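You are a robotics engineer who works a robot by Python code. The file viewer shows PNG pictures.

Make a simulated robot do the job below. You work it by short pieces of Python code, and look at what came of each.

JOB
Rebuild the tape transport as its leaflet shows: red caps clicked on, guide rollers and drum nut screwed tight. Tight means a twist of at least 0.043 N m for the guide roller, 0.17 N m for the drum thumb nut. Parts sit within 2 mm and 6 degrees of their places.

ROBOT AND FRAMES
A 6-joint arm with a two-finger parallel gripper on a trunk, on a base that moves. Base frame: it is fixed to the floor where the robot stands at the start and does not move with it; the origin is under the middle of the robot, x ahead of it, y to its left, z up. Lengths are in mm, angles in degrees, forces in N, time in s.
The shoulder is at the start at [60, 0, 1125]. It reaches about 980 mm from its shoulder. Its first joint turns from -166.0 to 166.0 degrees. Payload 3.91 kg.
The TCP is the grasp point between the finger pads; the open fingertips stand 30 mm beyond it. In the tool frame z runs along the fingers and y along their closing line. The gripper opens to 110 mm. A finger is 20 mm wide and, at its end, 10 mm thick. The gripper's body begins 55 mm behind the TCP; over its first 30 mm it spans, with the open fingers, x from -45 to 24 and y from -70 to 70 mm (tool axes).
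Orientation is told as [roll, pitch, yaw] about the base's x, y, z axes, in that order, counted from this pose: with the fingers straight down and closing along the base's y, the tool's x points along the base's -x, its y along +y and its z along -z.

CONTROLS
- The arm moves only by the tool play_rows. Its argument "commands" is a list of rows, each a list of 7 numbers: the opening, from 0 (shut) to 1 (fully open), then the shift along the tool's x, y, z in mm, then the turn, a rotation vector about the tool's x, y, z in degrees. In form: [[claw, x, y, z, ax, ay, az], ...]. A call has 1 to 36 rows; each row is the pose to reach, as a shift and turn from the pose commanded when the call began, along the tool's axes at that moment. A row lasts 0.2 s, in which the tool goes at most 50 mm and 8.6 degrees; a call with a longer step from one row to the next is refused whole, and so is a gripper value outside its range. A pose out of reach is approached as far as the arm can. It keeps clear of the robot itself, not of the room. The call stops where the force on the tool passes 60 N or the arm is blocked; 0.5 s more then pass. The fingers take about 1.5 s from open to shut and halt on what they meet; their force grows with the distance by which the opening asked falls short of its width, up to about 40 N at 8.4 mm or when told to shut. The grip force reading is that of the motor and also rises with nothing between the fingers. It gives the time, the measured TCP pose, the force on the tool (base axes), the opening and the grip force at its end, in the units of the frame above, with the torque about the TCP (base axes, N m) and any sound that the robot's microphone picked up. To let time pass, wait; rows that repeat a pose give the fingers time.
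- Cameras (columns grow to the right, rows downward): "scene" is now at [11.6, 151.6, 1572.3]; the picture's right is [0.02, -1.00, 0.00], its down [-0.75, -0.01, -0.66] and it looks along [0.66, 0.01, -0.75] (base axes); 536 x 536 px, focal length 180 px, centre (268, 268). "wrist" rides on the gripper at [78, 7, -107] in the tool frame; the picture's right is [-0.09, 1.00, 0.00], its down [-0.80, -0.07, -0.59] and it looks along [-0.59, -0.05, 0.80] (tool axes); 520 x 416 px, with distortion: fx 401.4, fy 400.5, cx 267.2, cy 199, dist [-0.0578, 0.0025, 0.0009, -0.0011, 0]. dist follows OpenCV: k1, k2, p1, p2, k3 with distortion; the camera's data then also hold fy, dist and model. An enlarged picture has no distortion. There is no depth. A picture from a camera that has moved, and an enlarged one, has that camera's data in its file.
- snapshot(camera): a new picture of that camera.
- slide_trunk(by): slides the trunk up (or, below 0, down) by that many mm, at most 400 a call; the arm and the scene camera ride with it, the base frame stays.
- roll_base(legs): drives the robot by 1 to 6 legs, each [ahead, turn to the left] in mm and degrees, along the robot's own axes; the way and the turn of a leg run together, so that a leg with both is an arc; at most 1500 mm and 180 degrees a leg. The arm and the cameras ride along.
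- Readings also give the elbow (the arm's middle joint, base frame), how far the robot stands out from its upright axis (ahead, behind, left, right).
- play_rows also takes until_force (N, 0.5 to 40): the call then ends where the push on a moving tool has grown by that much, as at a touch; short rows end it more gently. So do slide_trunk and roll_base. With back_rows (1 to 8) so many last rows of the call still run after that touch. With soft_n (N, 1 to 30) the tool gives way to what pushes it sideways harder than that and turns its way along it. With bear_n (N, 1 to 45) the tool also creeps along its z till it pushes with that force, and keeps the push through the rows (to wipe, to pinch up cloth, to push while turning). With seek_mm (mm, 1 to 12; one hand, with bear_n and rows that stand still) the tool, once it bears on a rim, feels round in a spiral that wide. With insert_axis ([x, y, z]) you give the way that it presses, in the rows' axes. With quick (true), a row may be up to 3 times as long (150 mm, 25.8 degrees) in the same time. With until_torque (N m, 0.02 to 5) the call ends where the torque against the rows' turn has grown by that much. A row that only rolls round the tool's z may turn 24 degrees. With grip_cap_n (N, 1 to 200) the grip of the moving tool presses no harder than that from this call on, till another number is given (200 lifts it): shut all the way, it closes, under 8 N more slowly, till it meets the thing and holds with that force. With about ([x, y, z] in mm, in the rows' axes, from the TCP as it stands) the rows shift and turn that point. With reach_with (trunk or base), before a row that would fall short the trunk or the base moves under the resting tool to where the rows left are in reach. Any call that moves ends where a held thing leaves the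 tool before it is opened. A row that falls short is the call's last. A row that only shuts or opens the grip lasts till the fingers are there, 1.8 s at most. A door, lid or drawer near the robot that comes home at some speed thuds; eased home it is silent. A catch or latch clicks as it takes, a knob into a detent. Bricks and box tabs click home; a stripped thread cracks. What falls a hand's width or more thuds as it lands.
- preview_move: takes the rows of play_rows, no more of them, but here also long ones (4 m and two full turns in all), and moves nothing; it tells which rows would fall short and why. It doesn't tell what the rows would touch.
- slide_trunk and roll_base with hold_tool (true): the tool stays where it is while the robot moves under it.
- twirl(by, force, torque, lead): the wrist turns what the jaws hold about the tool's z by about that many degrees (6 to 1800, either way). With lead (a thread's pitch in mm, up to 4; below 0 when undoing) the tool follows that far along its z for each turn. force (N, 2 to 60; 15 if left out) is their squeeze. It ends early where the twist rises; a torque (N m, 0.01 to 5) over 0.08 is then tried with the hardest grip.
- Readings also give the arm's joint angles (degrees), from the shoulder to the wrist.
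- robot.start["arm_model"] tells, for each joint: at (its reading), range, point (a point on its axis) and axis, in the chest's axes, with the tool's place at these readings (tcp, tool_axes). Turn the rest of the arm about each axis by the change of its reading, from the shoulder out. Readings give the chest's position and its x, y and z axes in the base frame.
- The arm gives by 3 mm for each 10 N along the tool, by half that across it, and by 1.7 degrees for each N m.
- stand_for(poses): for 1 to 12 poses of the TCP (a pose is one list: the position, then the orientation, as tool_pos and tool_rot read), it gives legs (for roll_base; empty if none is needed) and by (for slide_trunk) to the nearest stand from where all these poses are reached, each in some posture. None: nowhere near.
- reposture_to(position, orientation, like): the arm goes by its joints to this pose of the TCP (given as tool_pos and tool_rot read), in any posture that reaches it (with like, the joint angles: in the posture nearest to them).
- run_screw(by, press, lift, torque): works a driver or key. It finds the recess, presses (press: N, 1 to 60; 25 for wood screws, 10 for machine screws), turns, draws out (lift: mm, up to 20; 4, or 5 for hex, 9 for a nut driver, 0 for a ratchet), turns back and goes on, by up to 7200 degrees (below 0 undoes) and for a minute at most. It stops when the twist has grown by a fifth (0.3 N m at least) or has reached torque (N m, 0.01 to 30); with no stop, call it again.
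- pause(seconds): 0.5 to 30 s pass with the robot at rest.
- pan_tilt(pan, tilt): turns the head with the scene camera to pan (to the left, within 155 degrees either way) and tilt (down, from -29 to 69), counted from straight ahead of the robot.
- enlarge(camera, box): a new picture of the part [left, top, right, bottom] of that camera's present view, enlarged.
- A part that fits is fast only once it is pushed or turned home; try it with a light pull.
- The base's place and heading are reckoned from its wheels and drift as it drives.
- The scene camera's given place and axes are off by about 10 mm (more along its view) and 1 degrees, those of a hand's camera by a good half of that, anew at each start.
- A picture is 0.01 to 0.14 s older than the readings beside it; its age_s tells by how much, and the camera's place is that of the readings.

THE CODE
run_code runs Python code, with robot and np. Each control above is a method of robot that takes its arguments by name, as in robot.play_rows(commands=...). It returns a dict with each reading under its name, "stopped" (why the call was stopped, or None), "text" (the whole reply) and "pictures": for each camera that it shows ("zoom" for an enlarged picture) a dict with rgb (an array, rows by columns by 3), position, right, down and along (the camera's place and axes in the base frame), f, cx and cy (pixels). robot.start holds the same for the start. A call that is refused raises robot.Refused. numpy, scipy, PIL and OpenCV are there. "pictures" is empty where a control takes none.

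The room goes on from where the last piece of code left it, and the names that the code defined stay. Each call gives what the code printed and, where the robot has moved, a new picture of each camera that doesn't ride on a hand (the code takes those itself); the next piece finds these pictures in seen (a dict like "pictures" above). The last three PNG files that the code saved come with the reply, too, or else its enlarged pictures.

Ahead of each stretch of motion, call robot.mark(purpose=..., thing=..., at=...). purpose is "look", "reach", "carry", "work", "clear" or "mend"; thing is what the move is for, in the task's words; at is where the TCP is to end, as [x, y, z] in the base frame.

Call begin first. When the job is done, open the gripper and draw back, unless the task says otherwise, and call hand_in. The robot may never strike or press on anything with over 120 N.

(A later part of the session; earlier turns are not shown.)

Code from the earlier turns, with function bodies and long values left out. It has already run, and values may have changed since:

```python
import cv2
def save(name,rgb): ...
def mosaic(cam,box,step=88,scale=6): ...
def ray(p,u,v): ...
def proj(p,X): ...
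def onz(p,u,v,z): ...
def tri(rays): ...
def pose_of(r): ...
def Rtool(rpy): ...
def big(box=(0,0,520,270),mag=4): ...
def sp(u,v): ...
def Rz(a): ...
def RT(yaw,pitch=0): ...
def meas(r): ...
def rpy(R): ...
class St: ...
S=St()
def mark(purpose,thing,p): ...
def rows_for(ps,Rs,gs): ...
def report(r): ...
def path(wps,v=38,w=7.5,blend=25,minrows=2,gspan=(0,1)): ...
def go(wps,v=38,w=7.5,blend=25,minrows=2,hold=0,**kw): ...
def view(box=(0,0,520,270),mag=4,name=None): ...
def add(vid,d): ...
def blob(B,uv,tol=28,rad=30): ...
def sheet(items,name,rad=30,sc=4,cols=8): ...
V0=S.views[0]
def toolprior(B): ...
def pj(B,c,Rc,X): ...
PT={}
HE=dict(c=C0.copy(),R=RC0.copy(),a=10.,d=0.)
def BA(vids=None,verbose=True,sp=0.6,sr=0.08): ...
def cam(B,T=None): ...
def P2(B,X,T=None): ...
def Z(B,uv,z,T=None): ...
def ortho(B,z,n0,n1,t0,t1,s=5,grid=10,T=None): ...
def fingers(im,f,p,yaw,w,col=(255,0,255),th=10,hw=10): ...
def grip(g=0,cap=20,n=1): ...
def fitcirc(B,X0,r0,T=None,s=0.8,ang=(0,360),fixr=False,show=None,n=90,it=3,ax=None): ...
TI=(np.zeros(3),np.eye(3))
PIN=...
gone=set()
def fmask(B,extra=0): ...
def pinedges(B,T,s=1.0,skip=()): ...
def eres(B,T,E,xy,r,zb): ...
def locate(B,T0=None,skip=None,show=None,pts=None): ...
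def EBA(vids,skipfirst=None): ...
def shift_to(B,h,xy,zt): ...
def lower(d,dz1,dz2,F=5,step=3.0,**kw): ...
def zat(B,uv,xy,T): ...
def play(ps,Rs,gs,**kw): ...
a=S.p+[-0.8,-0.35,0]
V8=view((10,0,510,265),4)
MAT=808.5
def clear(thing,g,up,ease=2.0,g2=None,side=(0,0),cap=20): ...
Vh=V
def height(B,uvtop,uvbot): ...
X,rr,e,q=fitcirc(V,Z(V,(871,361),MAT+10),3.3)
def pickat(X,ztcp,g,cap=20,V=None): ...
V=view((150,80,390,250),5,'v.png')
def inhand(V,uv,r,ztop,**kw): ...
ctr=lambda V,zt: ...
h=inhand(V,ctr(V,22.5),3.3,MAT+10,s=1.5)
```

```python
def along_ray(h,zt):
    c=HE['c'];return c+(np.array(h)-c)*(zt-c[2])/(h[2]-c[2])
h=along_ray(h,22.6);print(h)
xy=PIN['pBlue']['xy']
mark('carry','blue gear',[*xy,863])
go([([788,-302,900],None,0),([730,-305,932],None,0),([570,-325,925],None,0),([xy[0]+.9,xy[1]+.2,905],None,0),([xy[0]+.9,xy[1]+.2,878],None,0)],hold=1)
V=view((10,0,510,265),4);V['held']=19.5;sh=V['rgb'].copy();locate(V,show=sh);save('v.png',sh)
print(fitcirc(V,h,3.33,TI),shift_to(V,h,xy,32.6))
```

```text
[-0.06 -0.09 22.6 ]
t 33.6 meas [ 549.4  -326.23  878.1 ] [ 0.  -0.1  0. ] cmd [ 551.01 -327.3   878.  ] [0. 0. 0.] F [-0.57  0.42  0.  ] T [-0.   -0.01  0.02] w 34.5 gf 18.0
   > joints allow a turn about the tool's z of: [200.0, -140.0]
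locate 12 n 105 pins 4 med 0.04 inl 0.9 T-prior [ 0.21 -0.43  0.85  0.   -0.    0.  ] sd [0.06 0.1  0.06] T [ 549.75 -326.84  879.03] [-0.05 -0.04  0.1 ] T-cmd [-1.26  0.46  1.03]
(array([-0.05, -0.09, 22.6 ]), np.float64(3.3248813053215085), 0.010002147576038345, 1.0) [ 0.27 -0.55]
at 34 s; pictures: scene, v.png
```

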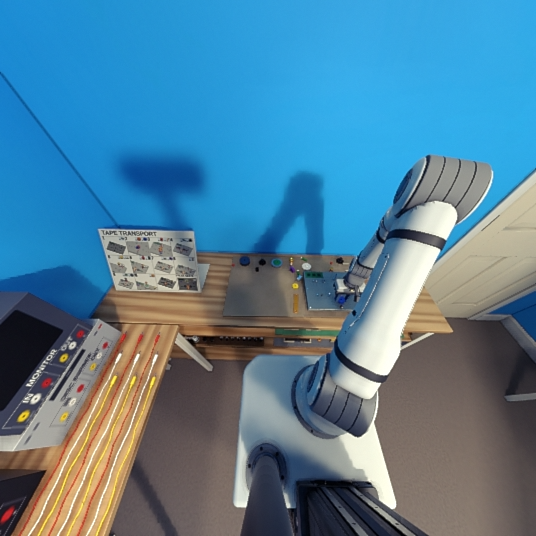

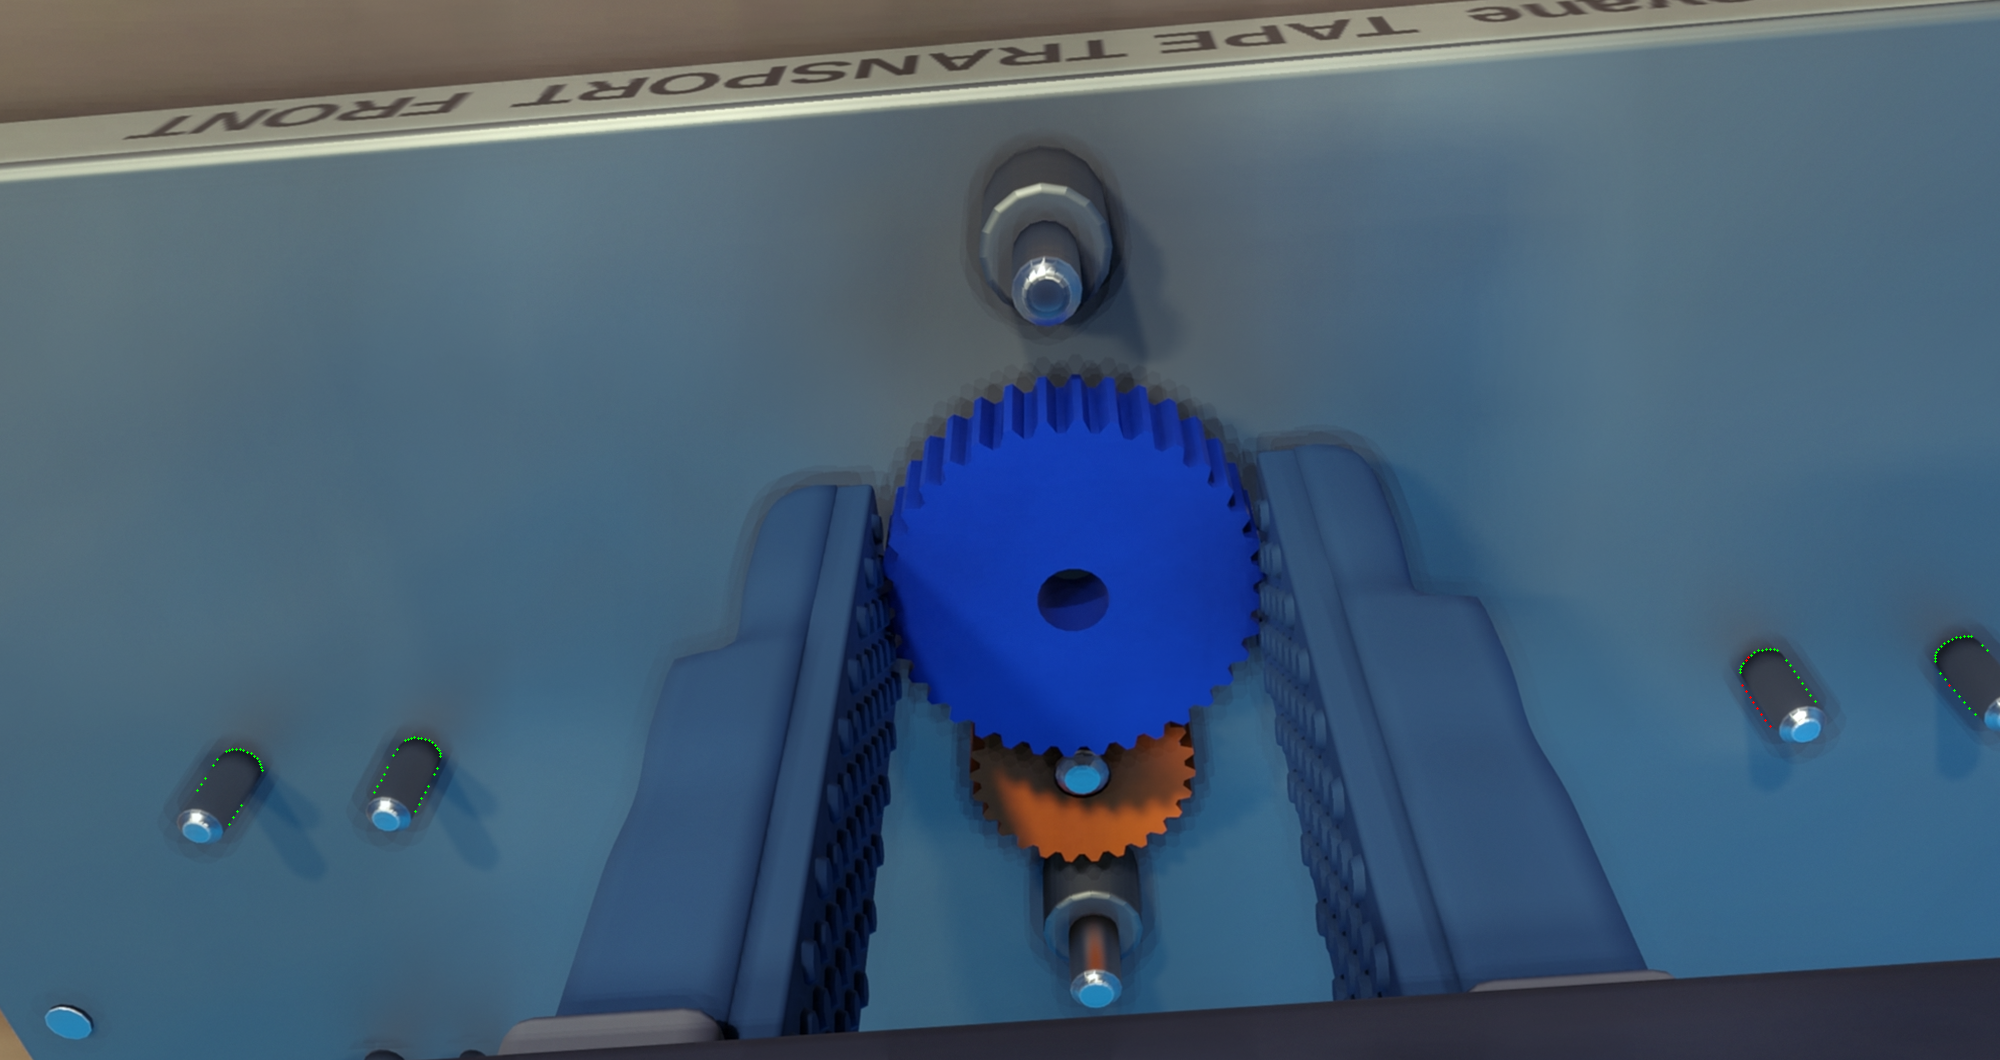

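```python
add(V['id'],dict(postF=(1047,293),pOrange=(1081.5,779),postB=(1096,994),scrR=(68.5,1023),bR1=(386,819),bR2=(196.5,831),bL1=(1804,729.5)))
print(P2(V,np.array([PT[k] for k in('pOrange','postB','scrR','bR1','bR2','bL1')])))
print('postF',Z(V,(1047,293),PT['postB'][2]),PT['postB'])
def press(d,n=9,F=9,**kw):
    a=S.p+[d[0],d[1],0];return play([a]*n,[S.R]*n,[S.g]*n,bear_n=F,**kw)
press(shift_to(V,h,xy,32.6),9)
V=view((10,0,510,265),4);V['held']=19.5;locate(V);save('v.png',V['rgb'][100:900,700:1500])
```

```text
[[1081.65  776.24]
 [1095.68  994.35]
 [  69.18 1021.6 ]
 [ 386.37  817.79]
 [ 198.15  829.78]
 [1803.23  728.9 ]]
postF [ 521.75 -327.05  853.28] [ 604.05 -328.09  853.28]
t 35.6 meas [ 550.44 -327.69  863.2 ] [ 0.  -0.1  0.1] cmd [ 551.28 -327.85  863.2 ] [0. 0. 0.] F [-0.45  1.71  8.8 ] T [-0.01  0.03  0.  ] w 34.5 gf 17.6
   > mean force: [-0.46, -0.18, 2.93]
   > joints allow a turn about the tool's z of: [200.0, -140.0]
locate 13 n 84 pins 3 med 0.044 inl 0.88 T-prior [ 0.06  0.39  0.65  0.01 -0.   -0.01] sd [0.06 0.09 0.07] T [ 550.17 -327.46  863.25] [-0.06 -0.08  0.15] T-cmd [-1.12  0.39  0.05]
at 36 s; pictures: scene, v.png
```

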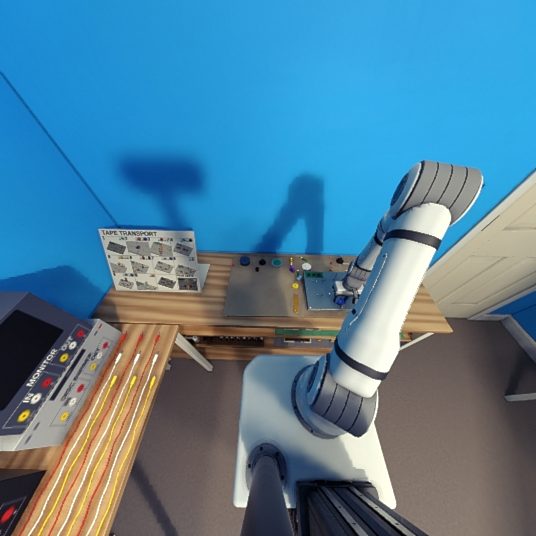

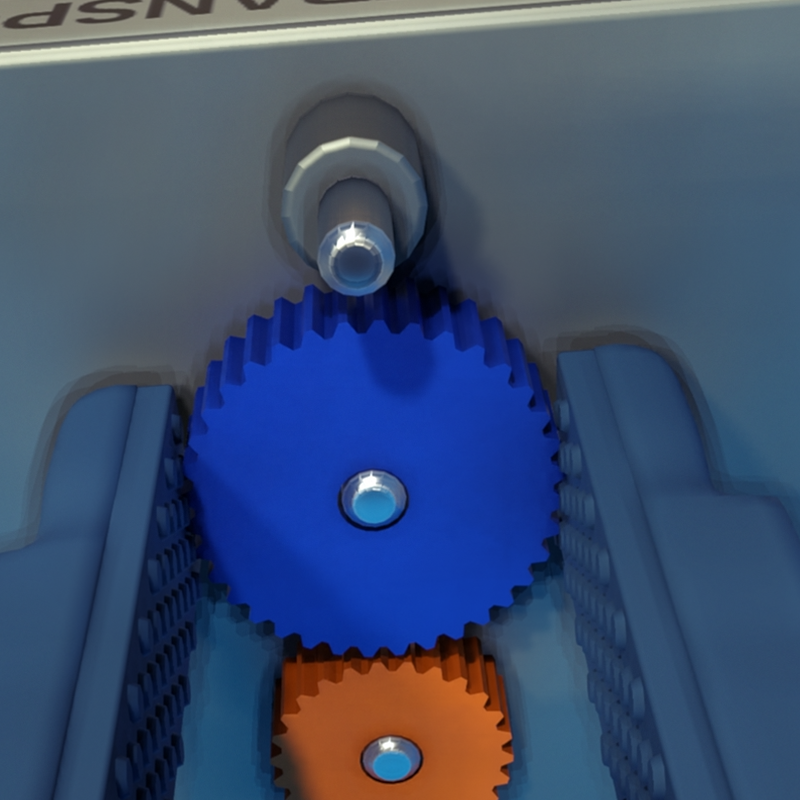

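```python
gone.add('pBlue');add(V['id'],dict(postF=(1055,362),pOrange=(1091,862),pBlue=(1074,603)))
print('postF',Z(V,(1055,362),PT['postB'][2]))
pb=Z(V0,(1391,157),MAT+3);e1=Z(V0,(1347,186),MAT+3);e2=Z(V0,(1424,188),MAT+3);e3=Z(V0,(1377,2),MAT+3);print(pb,e1,e2,e3)
dirp=(e1-e3)[:2];dirp/=np.linalg.norm(dirp);yawp=np.degrees(np.arctan2(dirp[1],dirp[0]));cp=pb[:2]-41.15*dirp;print(yawp,cp)
clear('blue gear',43,40)
mark('reach','plate',[*cp,839])
go([([545,-280,915],None,40),([cp[0],cp[1]-15,905],RT(yawp),34),([cp[0],cp[1],878],None,32)],hold=1)
V=view((100,0,450,265),4,'v.png');Vh=V
```

```text
postF [ 521.84 -327.23  853.28]
[ 592.55 -131.94  811.5 ] [ 599.24 -143.25  811.5 ] [ 601.66 -122.15  811.5 ] [ 553.38 -139.08  811.5 ]
-5.197203110268726 [ 551.57 -128.21]
t 37.3 meas [ 549.13 -328.01  901.  ] [ 0.  -0.1  0.1] cmd [ 551.28 -327.85  905.2 ] [0. 0. 0.] F [0. 0. 0.] T [0.03 0.03 0.01] w 42.6 gf 0.2
   > joints allow a turn about the tool's z of: [200.0, -140.0]
t 39.3 meas [ 550.68 -126.6   877.5 ] [ 0.1  0.1 -5.1] cmd [ 551.57 -128.21  878.  ] [ 0.   0.  -5.2] F [0.18 0.13 0.1 ] T [-0.04 -0.03  0.  ] w 32.5 gf 0.1
   > joints allow a turn about the tool's z of: [160.0, -180.0]
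at 39 s; pictures: scene, v.png
```

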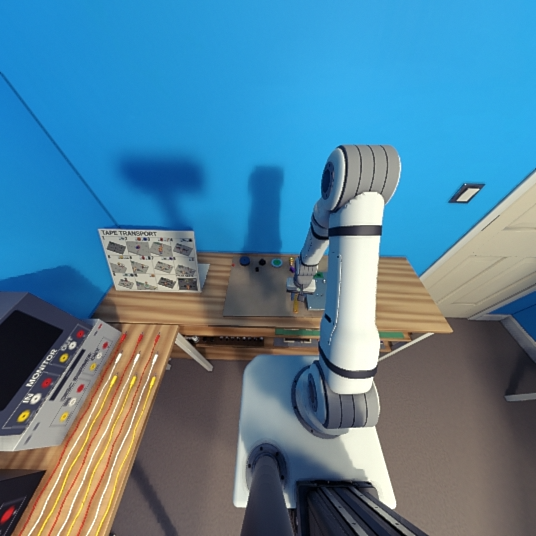

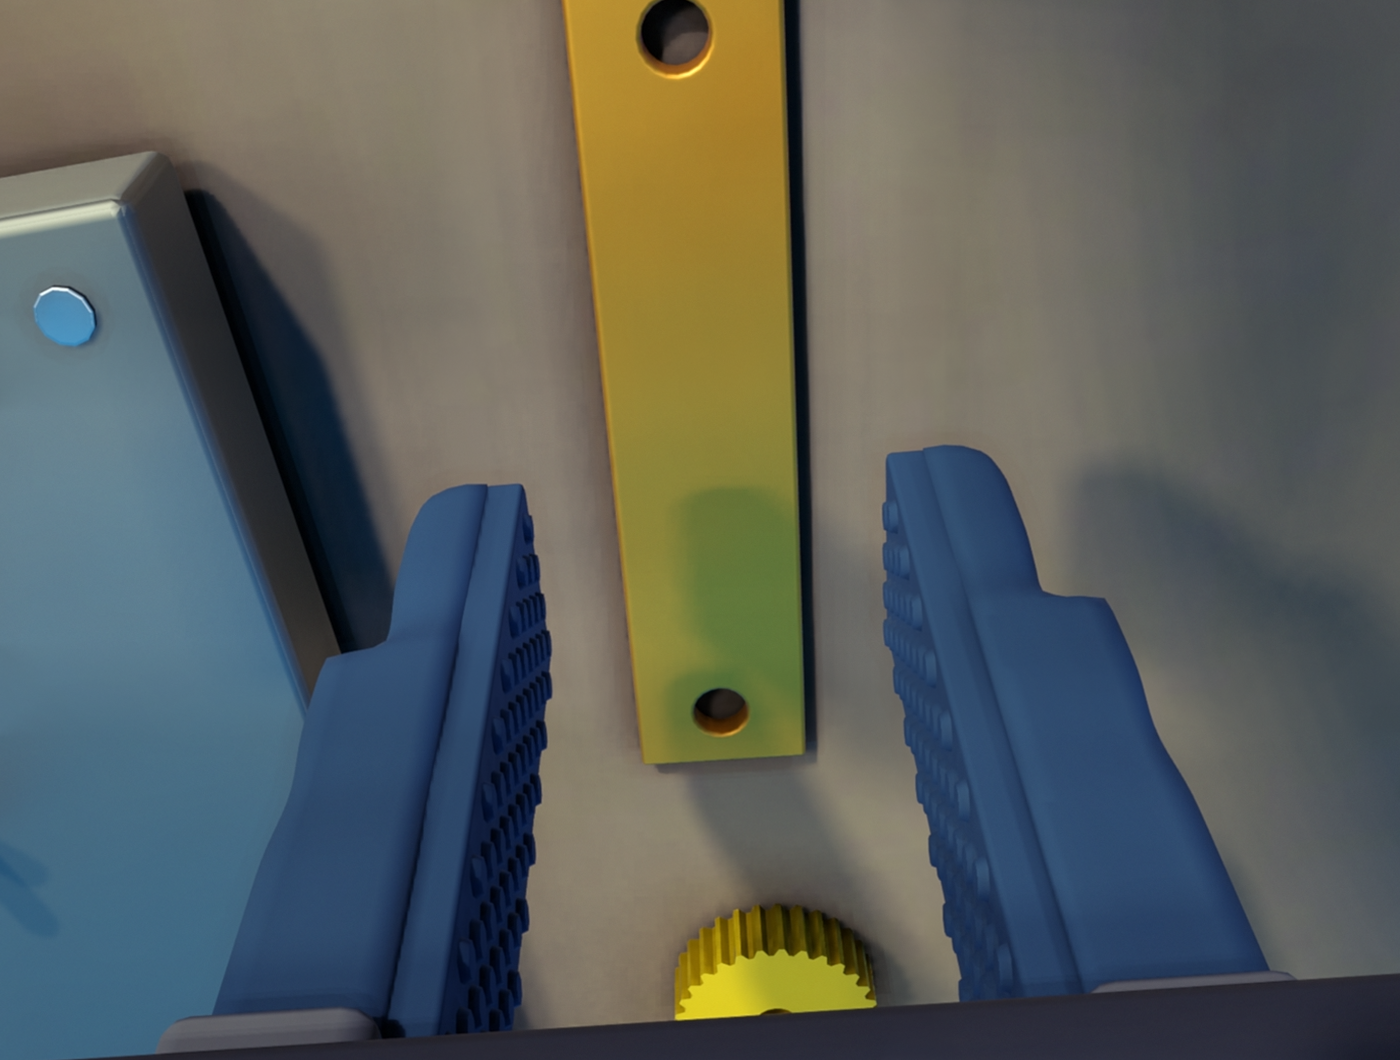

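```python
for zt in (MAT+2,MAT+3):
    a=fitcirc(V,Z(V,(674.5,37),zt),3.8,ang=(-110,110));b=fitcirc(V,Z(V,(720.5,712),zt),3.8);print(a,b,np.linalg.norm(a[0]-b[0]))
print(Z(V,(644,764),MAT+3),Z(V,(805,753),MAT+3),Z(V,(64.5,317),PT['scrL'][2]),toolprior(V)[0]-S.p)
save('v.png',cv2.resize(V['rgb'][650:800,620:830],None,fx=4,fy=4,interpolation=cv2.INTER_CUBIC))
```

```text
(array([ 511.9 , -123.64,  810.5 ]), np.float64(3.439281796769135), 0.07454053657592219, 0.5777777777777777) (array([ 593.56, -132.17,  810.5 ]), np.float64(3.526932850169343), 0.03895766866400585, 0.8444444444444444) 82.10253502040845
(array([ 511.7, -123.6,  811.5]), np.float64(3.4076714927090865), 0.07883978209104914, 0.6111111111111112) (array([ 592.88, -132.09,  811.5 ]), np.float64(3.5071309656101444), 0.04023777138080331, 0.8222222222222222) 81.6201695857422
[ 599.53 -143.51  811.5 ] [ 601.61 -122.04  811.5 ] [ 522.04 -186.78  830.71] [-0.62  0.92 -0.25]
at 39 s; pictures: v.png
```

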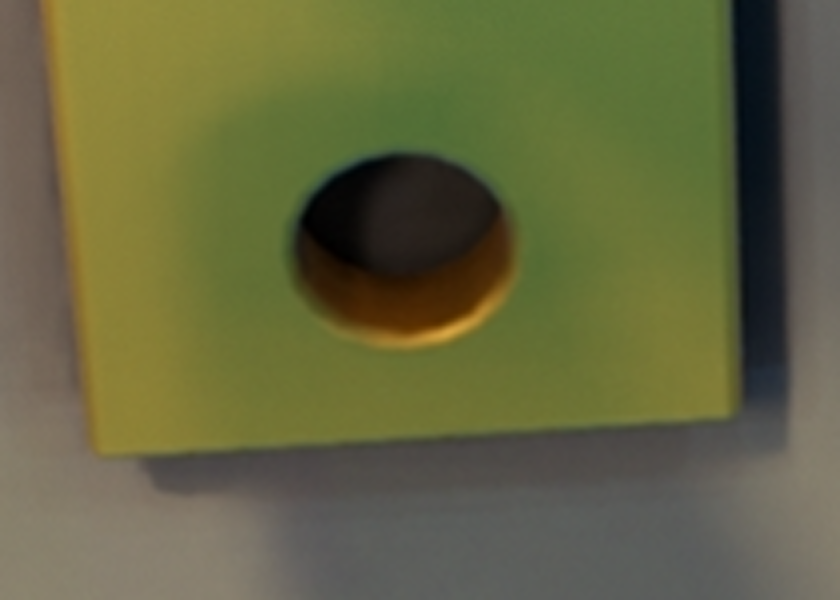

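```python
a=Z(V,(675,38),MAT+4);b=Z(V,(720.5,712),MAT+4);c=(a+b)/2;yawp=np.degrees(np.arctan2(*(b-a)[1::-1]));print(a,b,c,yawp)
T=toolprior(V);tgt=S.p+np.array([c[0]-T[0][0],c[1]-T[0][1]+0.3,0]);tgt[2]=838.6
go([(tgt,RT(yawp-0.1),30)],v=16,hold=1)
grip(0,25)
V=view((160,0,400,265),4,'v.png');Vg=V
```

```text
[ 511.52 -123.66  812.5 ] [ 592.39 -132.01  812.5 ] [ 551.95 -127.83  812.5 ] -5.8974184607687
t 40.6 meas [ 551.14 -129.56  839.1 ] [ 0.1  0.1 -6.2] cmd [ 552.57 -128.45  838.6 ] [ 0.  0. -6.] F [ 0.18  0.13 -0.2 ] T [ 0.01 -0.02  0.02] w 30.5 gf 0.0
   > joints allow a turn about the tool's z of: [160.0, -180.0]
t 41.6 meas [ 552.23 -128.79  839.  ] [ 0.1  0.1 -6.2] cmd [ 552.57 -128.45  838.6 ] [ 0.  0. -6.] F [0.1 0.4 1.3] T [-0.01 -0.    0.02] w 21.0 gf 21.8
   > mean force: [0.01, 0.26, 0.49]
   > joints allow a turn about the tool's z of: [160.0, -180.0]
at 42 s; pictures: scene, v.png
```

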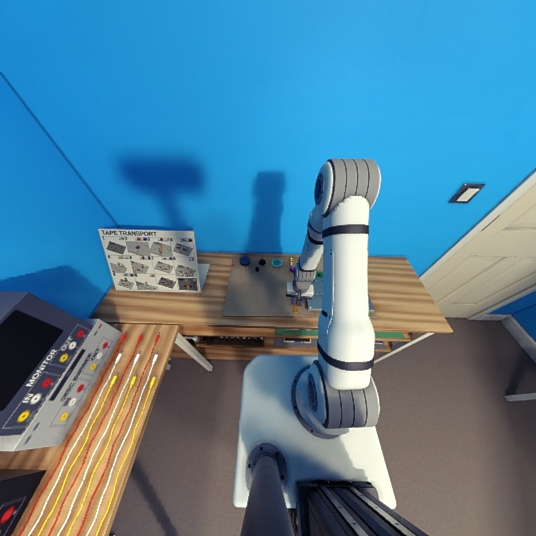

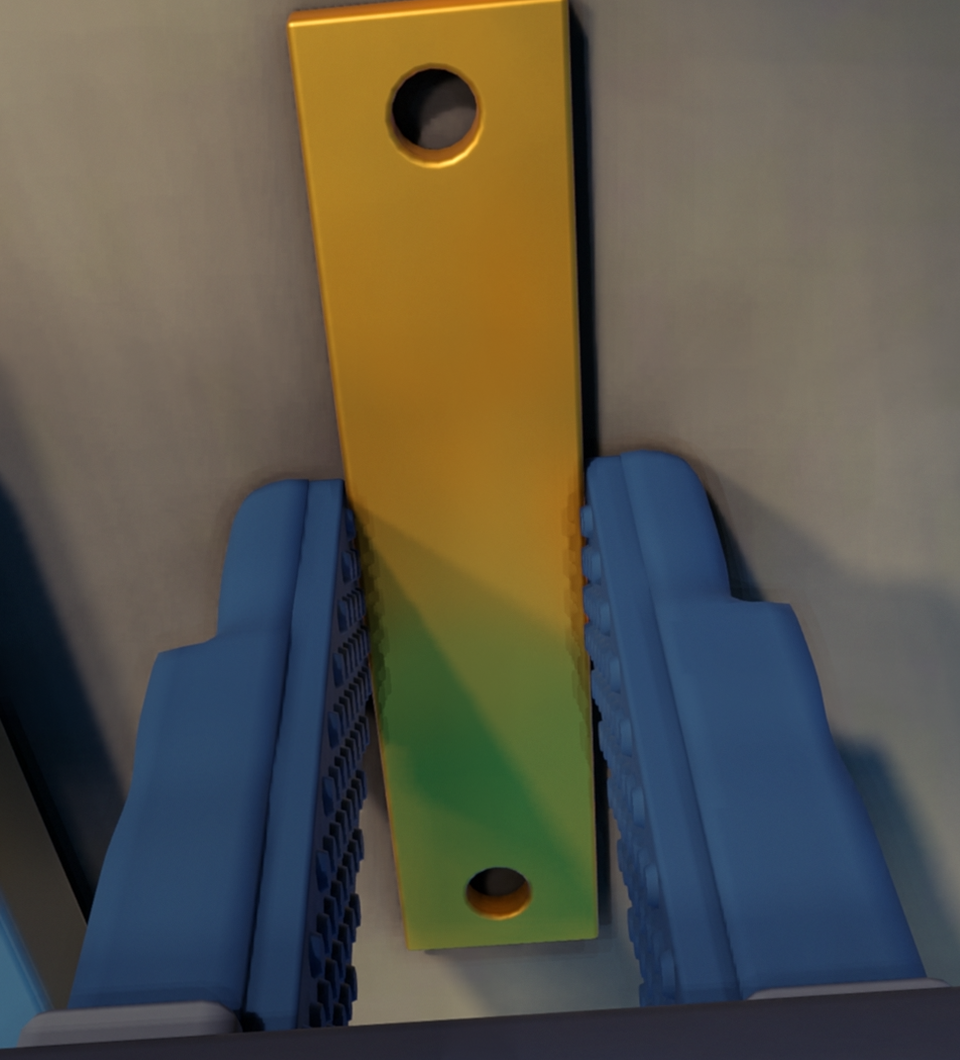

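```python
PT['postF']=np.array([521.8,-327.14,853.28])
cp=(PT['postF']+PT['postB'])/2;yawd=-0.66
mark('carry','plate',[cp[0],cp[1],873])
go([([552,-132,895],None,0),([560,-200,910],RT(-3),0),([cp[0]+1.1,cp[1]+3,908],RT(yawd),0),([cp[0]+1.1,cp[1],887.5],None,0)],hold=1)
V=view((10,0,510,265),4);V['held']=0;sh=V['rgb'].copy();locate(V,show=sh);save('v.png',sh)
```

```text
t 43.8 meas [ 563.32 -327.76  888.3 ] [-0.2 -0.1 -0.7] cmd [ 564.03 -327.61  887.5 ] [ 0.    0.   -0.66] F [ 0.08 -0.27 -0.7 ] T [0.01 0.02 0.01] w 21.0 gf 21.9
   > joints allow a turn about the tool's z of: [190.0, -150.0]
locate 16 n 184 pins 8 med 0.04 inl 0.91 T-prior [-0.39  0.39  0.81 -0.01 -0.01  0.05] sd [0.05 0.07 0.05] T [ 562.9  -327.21  888.83] [-0.24 -0.03 -0.54] T-cmd [-1.12  0.41  1.33]
at 44 s; pictures: scene, v.png
```

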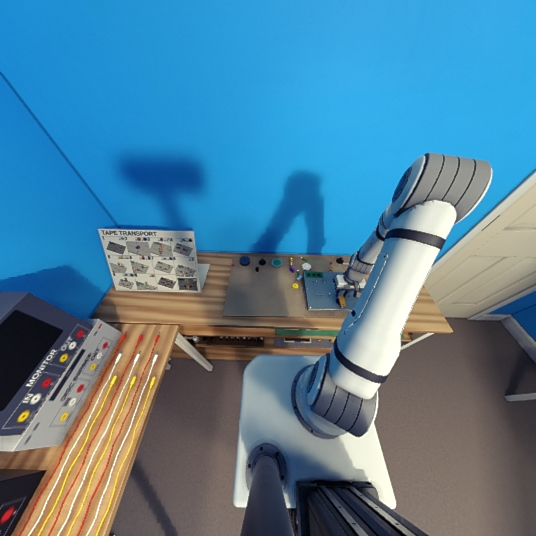

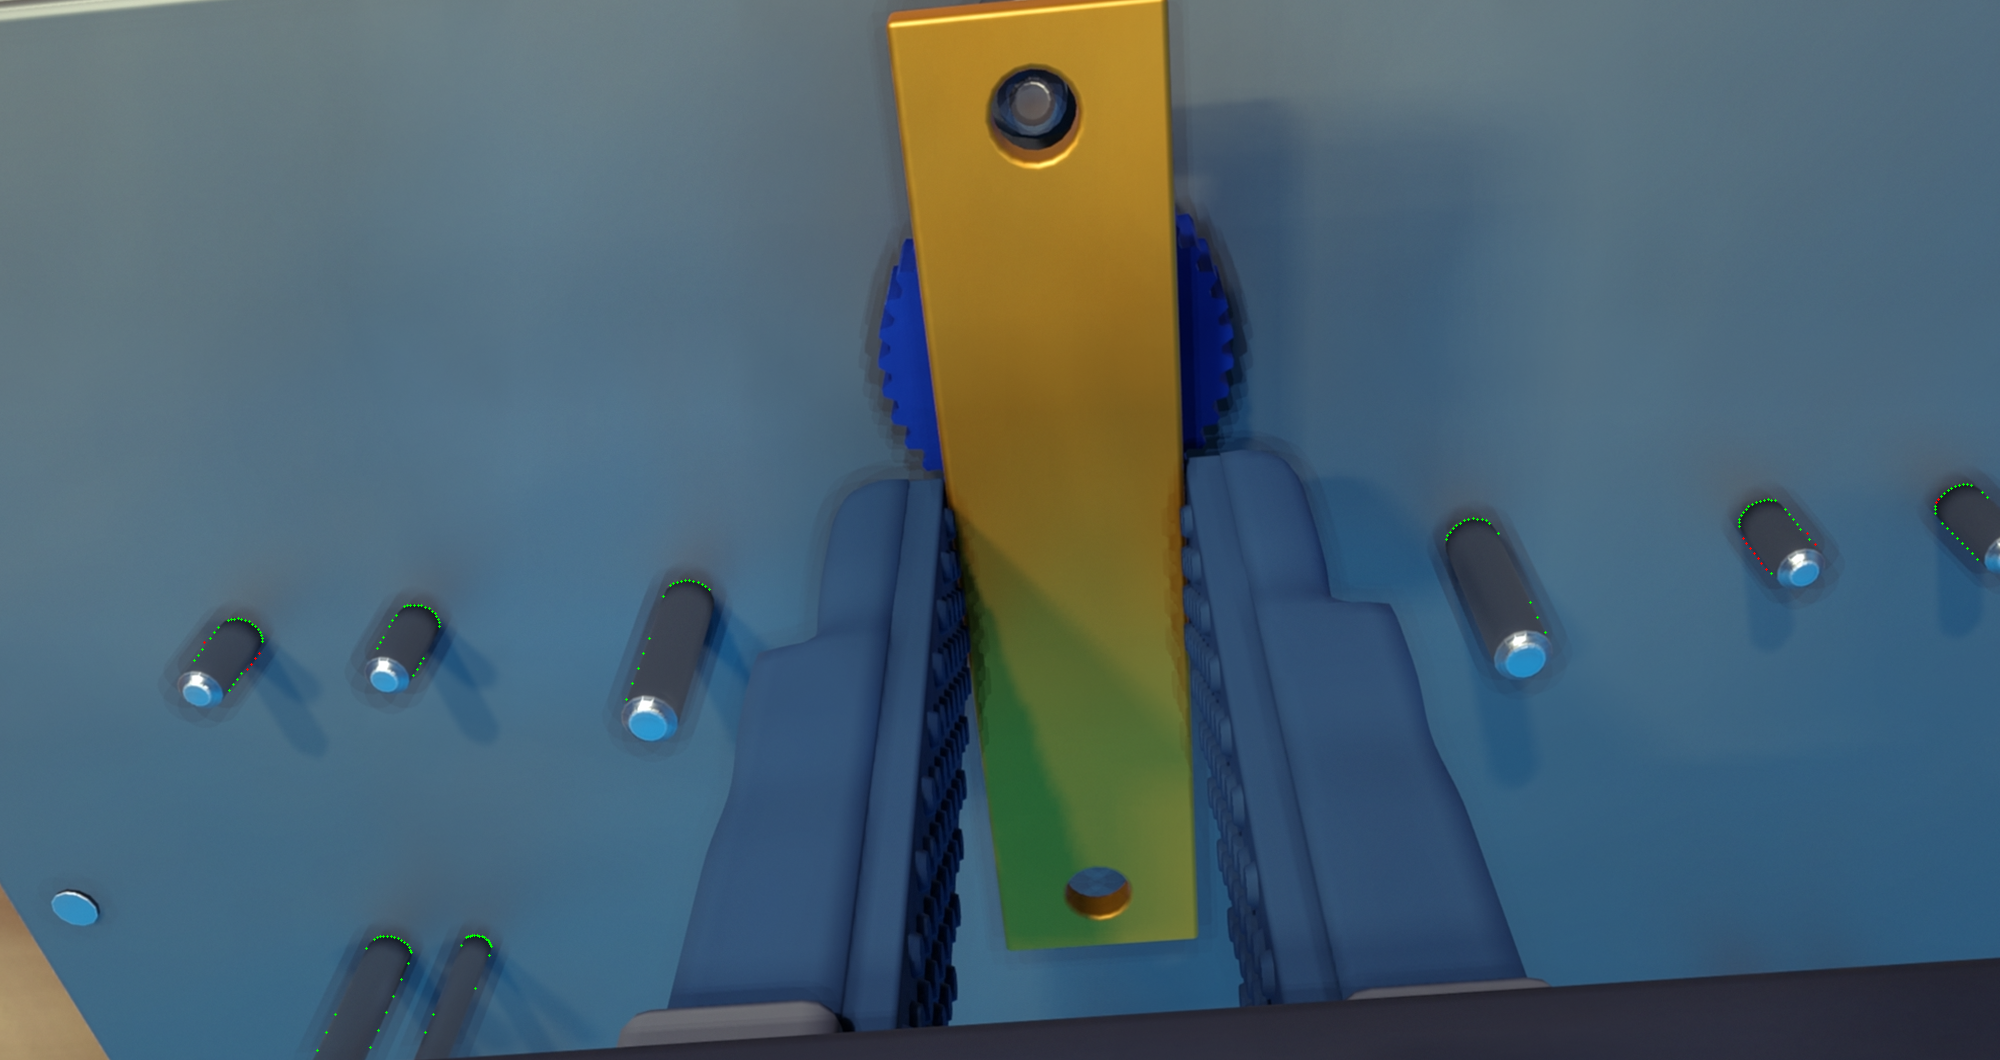

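```python
add(V['id'],dict(postF=(1032,102.5)))
p,R=V['T']
print('postF seen',Z(V,(1032,102.5),853.28))
for zt in(26,27,28,29):
    a=Z(V,(1034.5,116),zt,TI);b=Z(V,(1098,893),zt,TI);print(zt,a,b,np.linalg.norm(a-b),p+R@a-PT['postF'],p+R@b-PT['postB'])
```

```text
postF seen [ 522.07 -327.2   853.28]
26 [42.17  0.04 26.  ] [-39.13  -0.08  26.  ] 81.30313835045018 [-1.06  0.26  9.53] [-2.01  0.32  9.58]
27 [41.92  0.03 27.  ] [-39.99  -0.1   27.  ] 81.91115018370574 [-0.8   0.24  8.53] [-1.15  0.29  8.58]
28 [41.66  0.01 28.  ] [-40.86  -0.12  28.  ] 82.51916201696129 [-0.55  0.22  7.54] [-0.29  0.26  7.58]
29 [41.41 -0.01 29.  ] [-41.72  -0.14  29.  ] 83.12717385021686 [-0.29  0.19  6.54] [0.57 0.23 6.58]
at 44 s; pictures: none, as the robot has not moved
```

```python
press((0.75,-0.25),9,F=7)
V=view((10,0,510,265),4);locate(V);save('v.png',V['rgb'][:,700:1500])
```

```text
t 46.0 meas [ 563.13 -326.42  873.5 ] [-0.2  0.  -0.7] cmd [ 564.78 -327.86  873.5 ] [ 0.    0.   -0.66] F [-0.44  0.24  5.6 ] T [ 0.04  0.09 -0.01] w 21.0 gf 21.8
   > mean force: [0.08, 0.04, 2.02]
   > joints allow a turn about the tool's z of: [190.0, -150.0]
locate 17 n 141 pins 7 med 0.041 inl 0.91 T-prior [ 0.66 -0.68 -0.12 -0.03 -0.    0.04] sd [0.05 0.07 0.07] T [ 563.45 -327.43  873.77] [-0.22  0.03 -0.6 ] T-cmd [-1.33  0.43  0.27]
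at 46 s; pictures: scene, v.png
```

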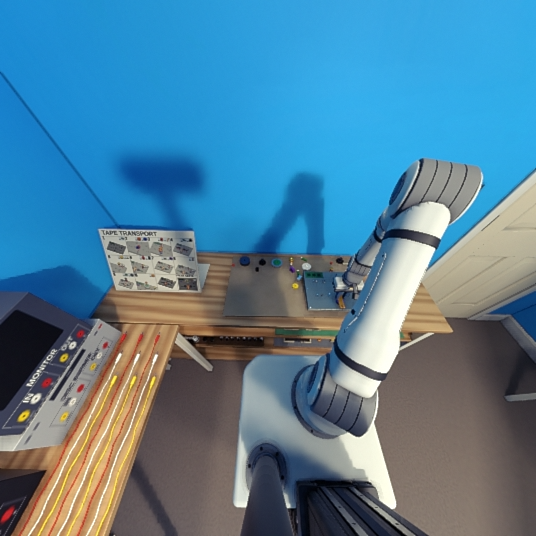

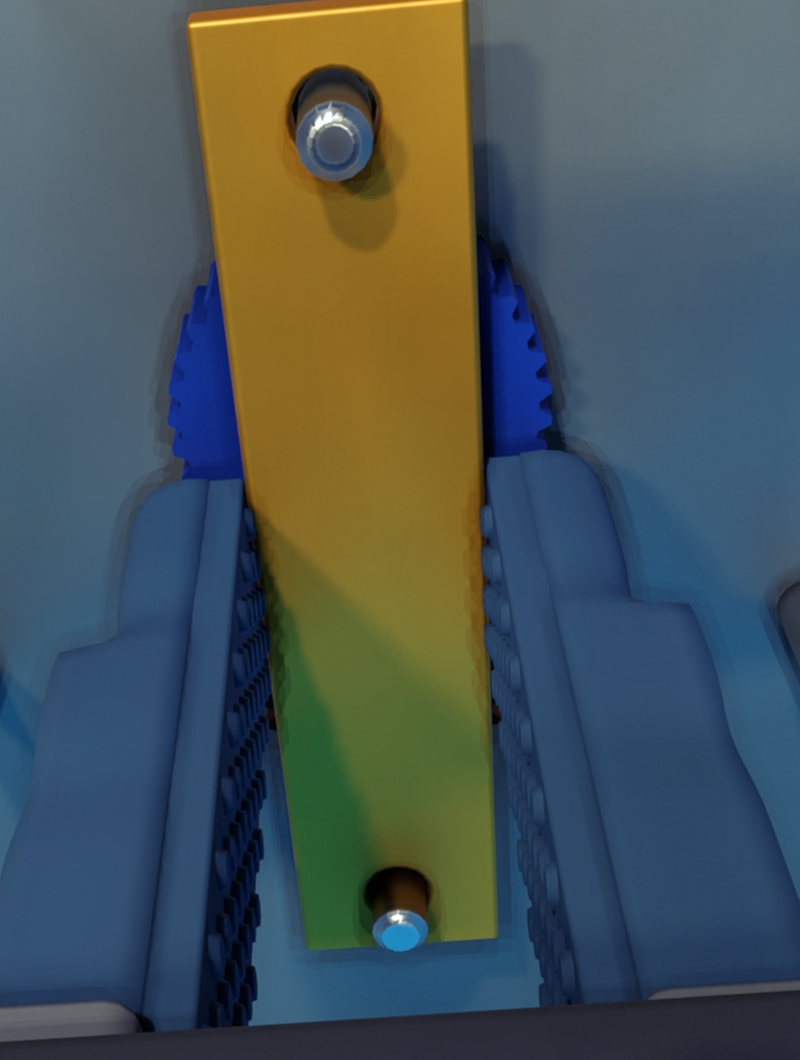

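```python
add(V['id'],dict(postF=(1034,144),postB=(1101,936)))
print(Z(V,(1034,144),853.28),Z(V,(1101,936),853.28))
clear('plate',29,35,ease=1.5)
X=PT['o_capM'];mark('reach','red cap',[X[0],X[1],841])
go([([620,-350,930],RT(0),26),([760,-349,930],None,24),([X[0],X[1],885],None,22)],hold=1)
V=view((120,0,420,265),4,'v.png');Vh=V
```

```text
[ 521.9  -327.15  853.28] [ 603.9  -327.99  853.28]
t 47.6 meas [ 562.16 -327.6   907.6 ] [-0.2 -0.1 -0.7] cmd [ 564.78 -327.86  910.  ] [ 0.    0.   -0.66] F [ 0.55  0.39 -0.3 ] T [-0.   -0.01 -0.01] w 29.0 gf 0.1
   > joints allow a turn about the tool's z of: [190.0, -140.0]
t 50.0 meas [ 806.74 -347.66  883.5 ] [-0.1 -0.1 -0.2] cmd [ 806.96 -348.6   885.  ] [0. 0. 0.] F [ 0.24  0.44 -0.9 ] T [-0.    0.01 -0.01] w 21.9 gf 0.2
   > joints allow a turn about the tool's z of: [190.0, -150.0]
at 50 s; pictures: scene, v.png
```

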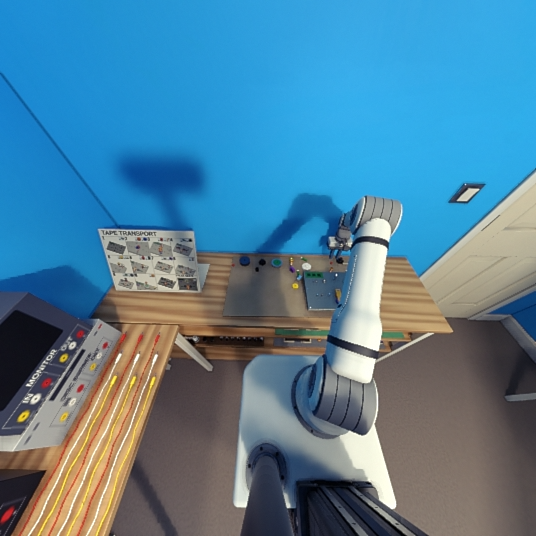

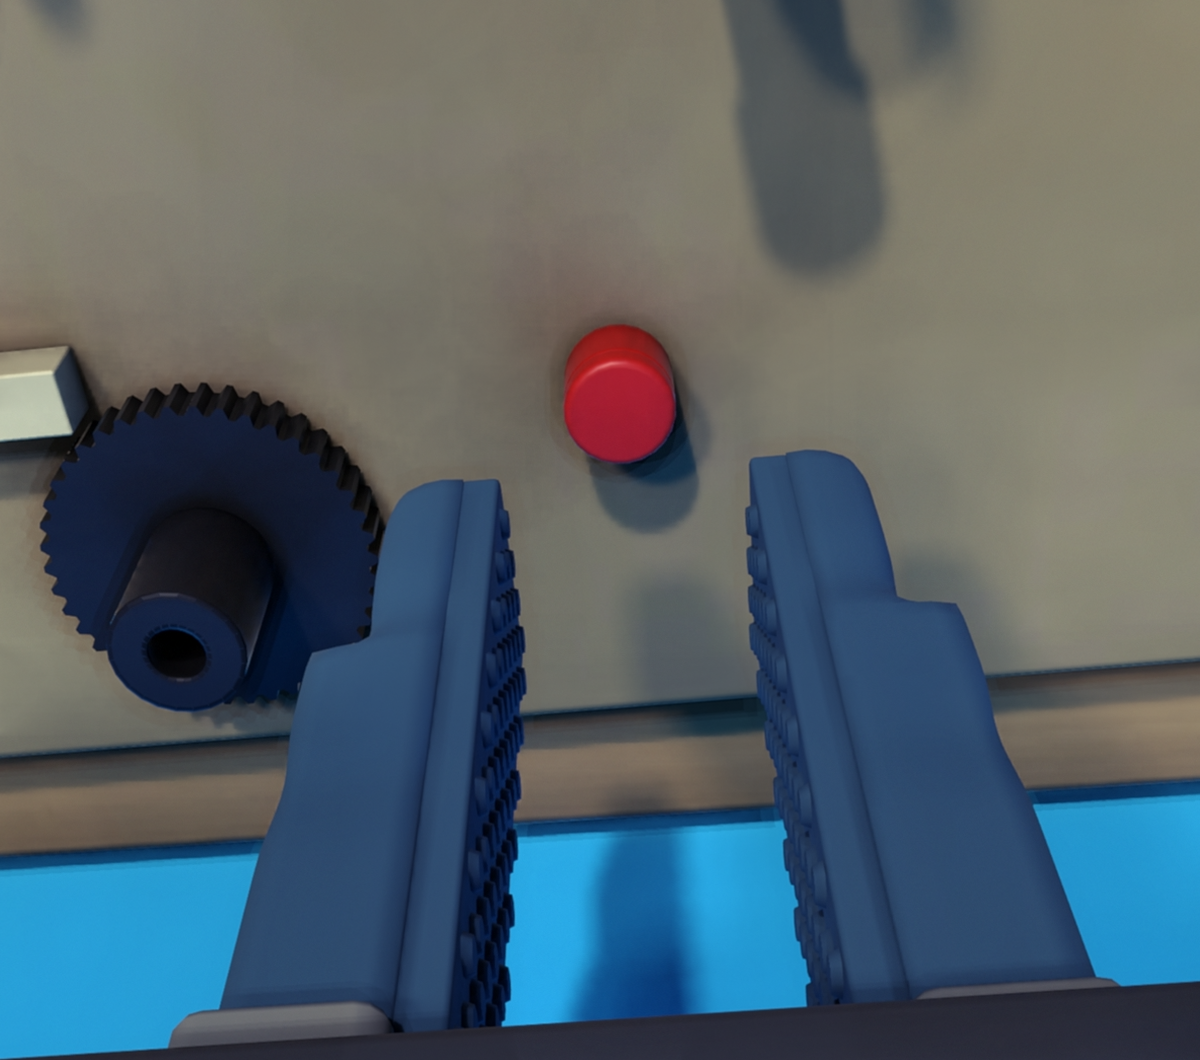

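```python
add(V['id'],dict(o_reelR=(176.5,653)))
X0=Z(V,(620,410),MAT+9.5)
tp=fitcirc(V,X0,6.2,ang=(-100,100),s=1.0);bs=fitcirc(V,[*tp[0][:2],MAT+.3],tp[1],ang=(120,240),fixr=True,s=1.0);print(tp,bs,toolprior(V)[0]-S.p)
X=(tp[0]+bs[0])/2
pickat(X,840.5,21,cap=35)
V=view((210,90,330,210),6);Vg=V
zm=toolprior(V)[0][2]-MAT;print(zm)
sh=V['rgb'].copy()
tp=fitcirc(V,[0,0,zm-9.5],6.2,TI,ang=(115,245),s=1.3,show=sh);bs=fitcirc(V,[0,0,zm-.3],6.2,TI,ang=(-65,65),s=1.3,show=sh);print(tp,bs)
save('v.png',sh)
```

```text
(array([ 807.29, -349.22,  818.  ]), np.float64(6.436678821939751), 0.03870131964534851, 0.9) (array([ 806.92, -349.29,  808.8 ]), np.float64(6.436678821939751), 0.02043597952366749, 1.0) [-0.28  0.09 -0.64]
t 51.1 meas [ 806.68 -349.9   841.4 ] [-0.2 -0.1 -0.2] cmd [ 807.38 -349.35  841.14] [0. 0. 0.] F [ 0.35 -0.19 -0.1 ] T [ 0.02 -0.03  0.  ] w 21.9 gf 0.1
   > joints allow a turn about the tool's z of: [190.0, -150.0]
t 52.4 meas [ 806.58 -350.08  841.3 ] [-0.2  0.  -0.2] cmd [ 807.38 -349.35  841.14] [0. 0. 0.] F [ 0.31 -0.28  0.  ] T [0.03 0.04 0.01] w 12.1 gf 31.1
   > mean force: [-0.21, 0.0, 0.1]
   > joints allow a turn about the tool's z of: [190.0, -150.0]
33.117722402162144
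(array([-0.93, -0.1 , 23.62]), np.float64(6.468363081225938), 0.01035678892813241, 0.9111111111111111) (array([-0.62, -0.17, 32.82]), np.float64(6.633192740091791), 0.02947435216935501, 0.9333333333333333)
at 52 s; pictures: scene, v.png
```

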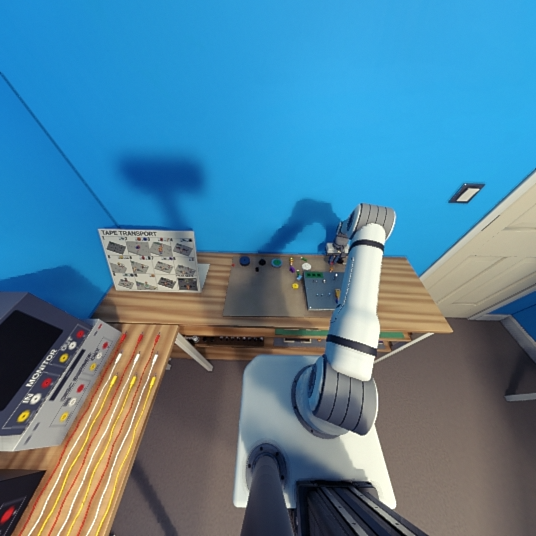

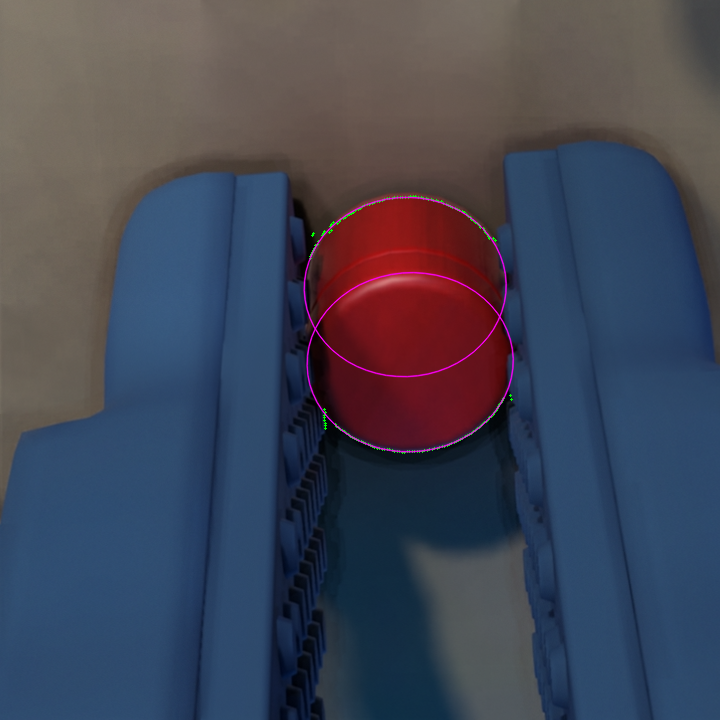

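```python
h=np.array([-0.35,-0.12,32.8]);xy=np.array([604.0,-328.05])
mark('carry','red cap',[*xy,879])
go([([805,-349,895],None,0),([750,-352,930],None,0),([640,-338,930],None,0),([xy[0]+.7,xy[1]-.1,912],None,0),([xy[0]+.7,xy[1]-.1,888.5],None,0)],hold=1)
V=view((10,0,510,265),4);V['held']=8;sh=V['rgb'].copy();locate(V,show=sh);save('v.png',sh)
print(fitcirc(V,[-.5,0,32.8],6.5,TI,ang=(-65,65),fixr=True),shift_to(V,h,xy,32.8))
```

```text
t 55.0 meas [ 602.88 -327.35  888.8 ] [-0.2 -0.  -0.3] cmd [ 604.7  -328.15  888.5 ] [0. 0. 0.] F [-0.61  0.55 -0.1 ] T [-0.02  0.03  0.  ] w 12.1 gf 31.3
   > joints allow a turn about the tool's z of: [190.0, -150.0]
locate 20 n 306 pins 12 med 0.036 inl 0.87 T-prior [ 0.18 -0.16  0.48  0.08 -0.03  0.05] sd [0.04 0.05 0.04] T [ 603.1  -327.75  888.96] [-0.17  0.02 -0.17] T-cmd [-1.6   0.4   0.46]
(array([-0.09, -0.1 , 32.8 ]), 6.5, 0.039286176091096525, 0.6666666666666666) [ 0.56 -0.08]
at 55 s; pictures: scene, v.png
```

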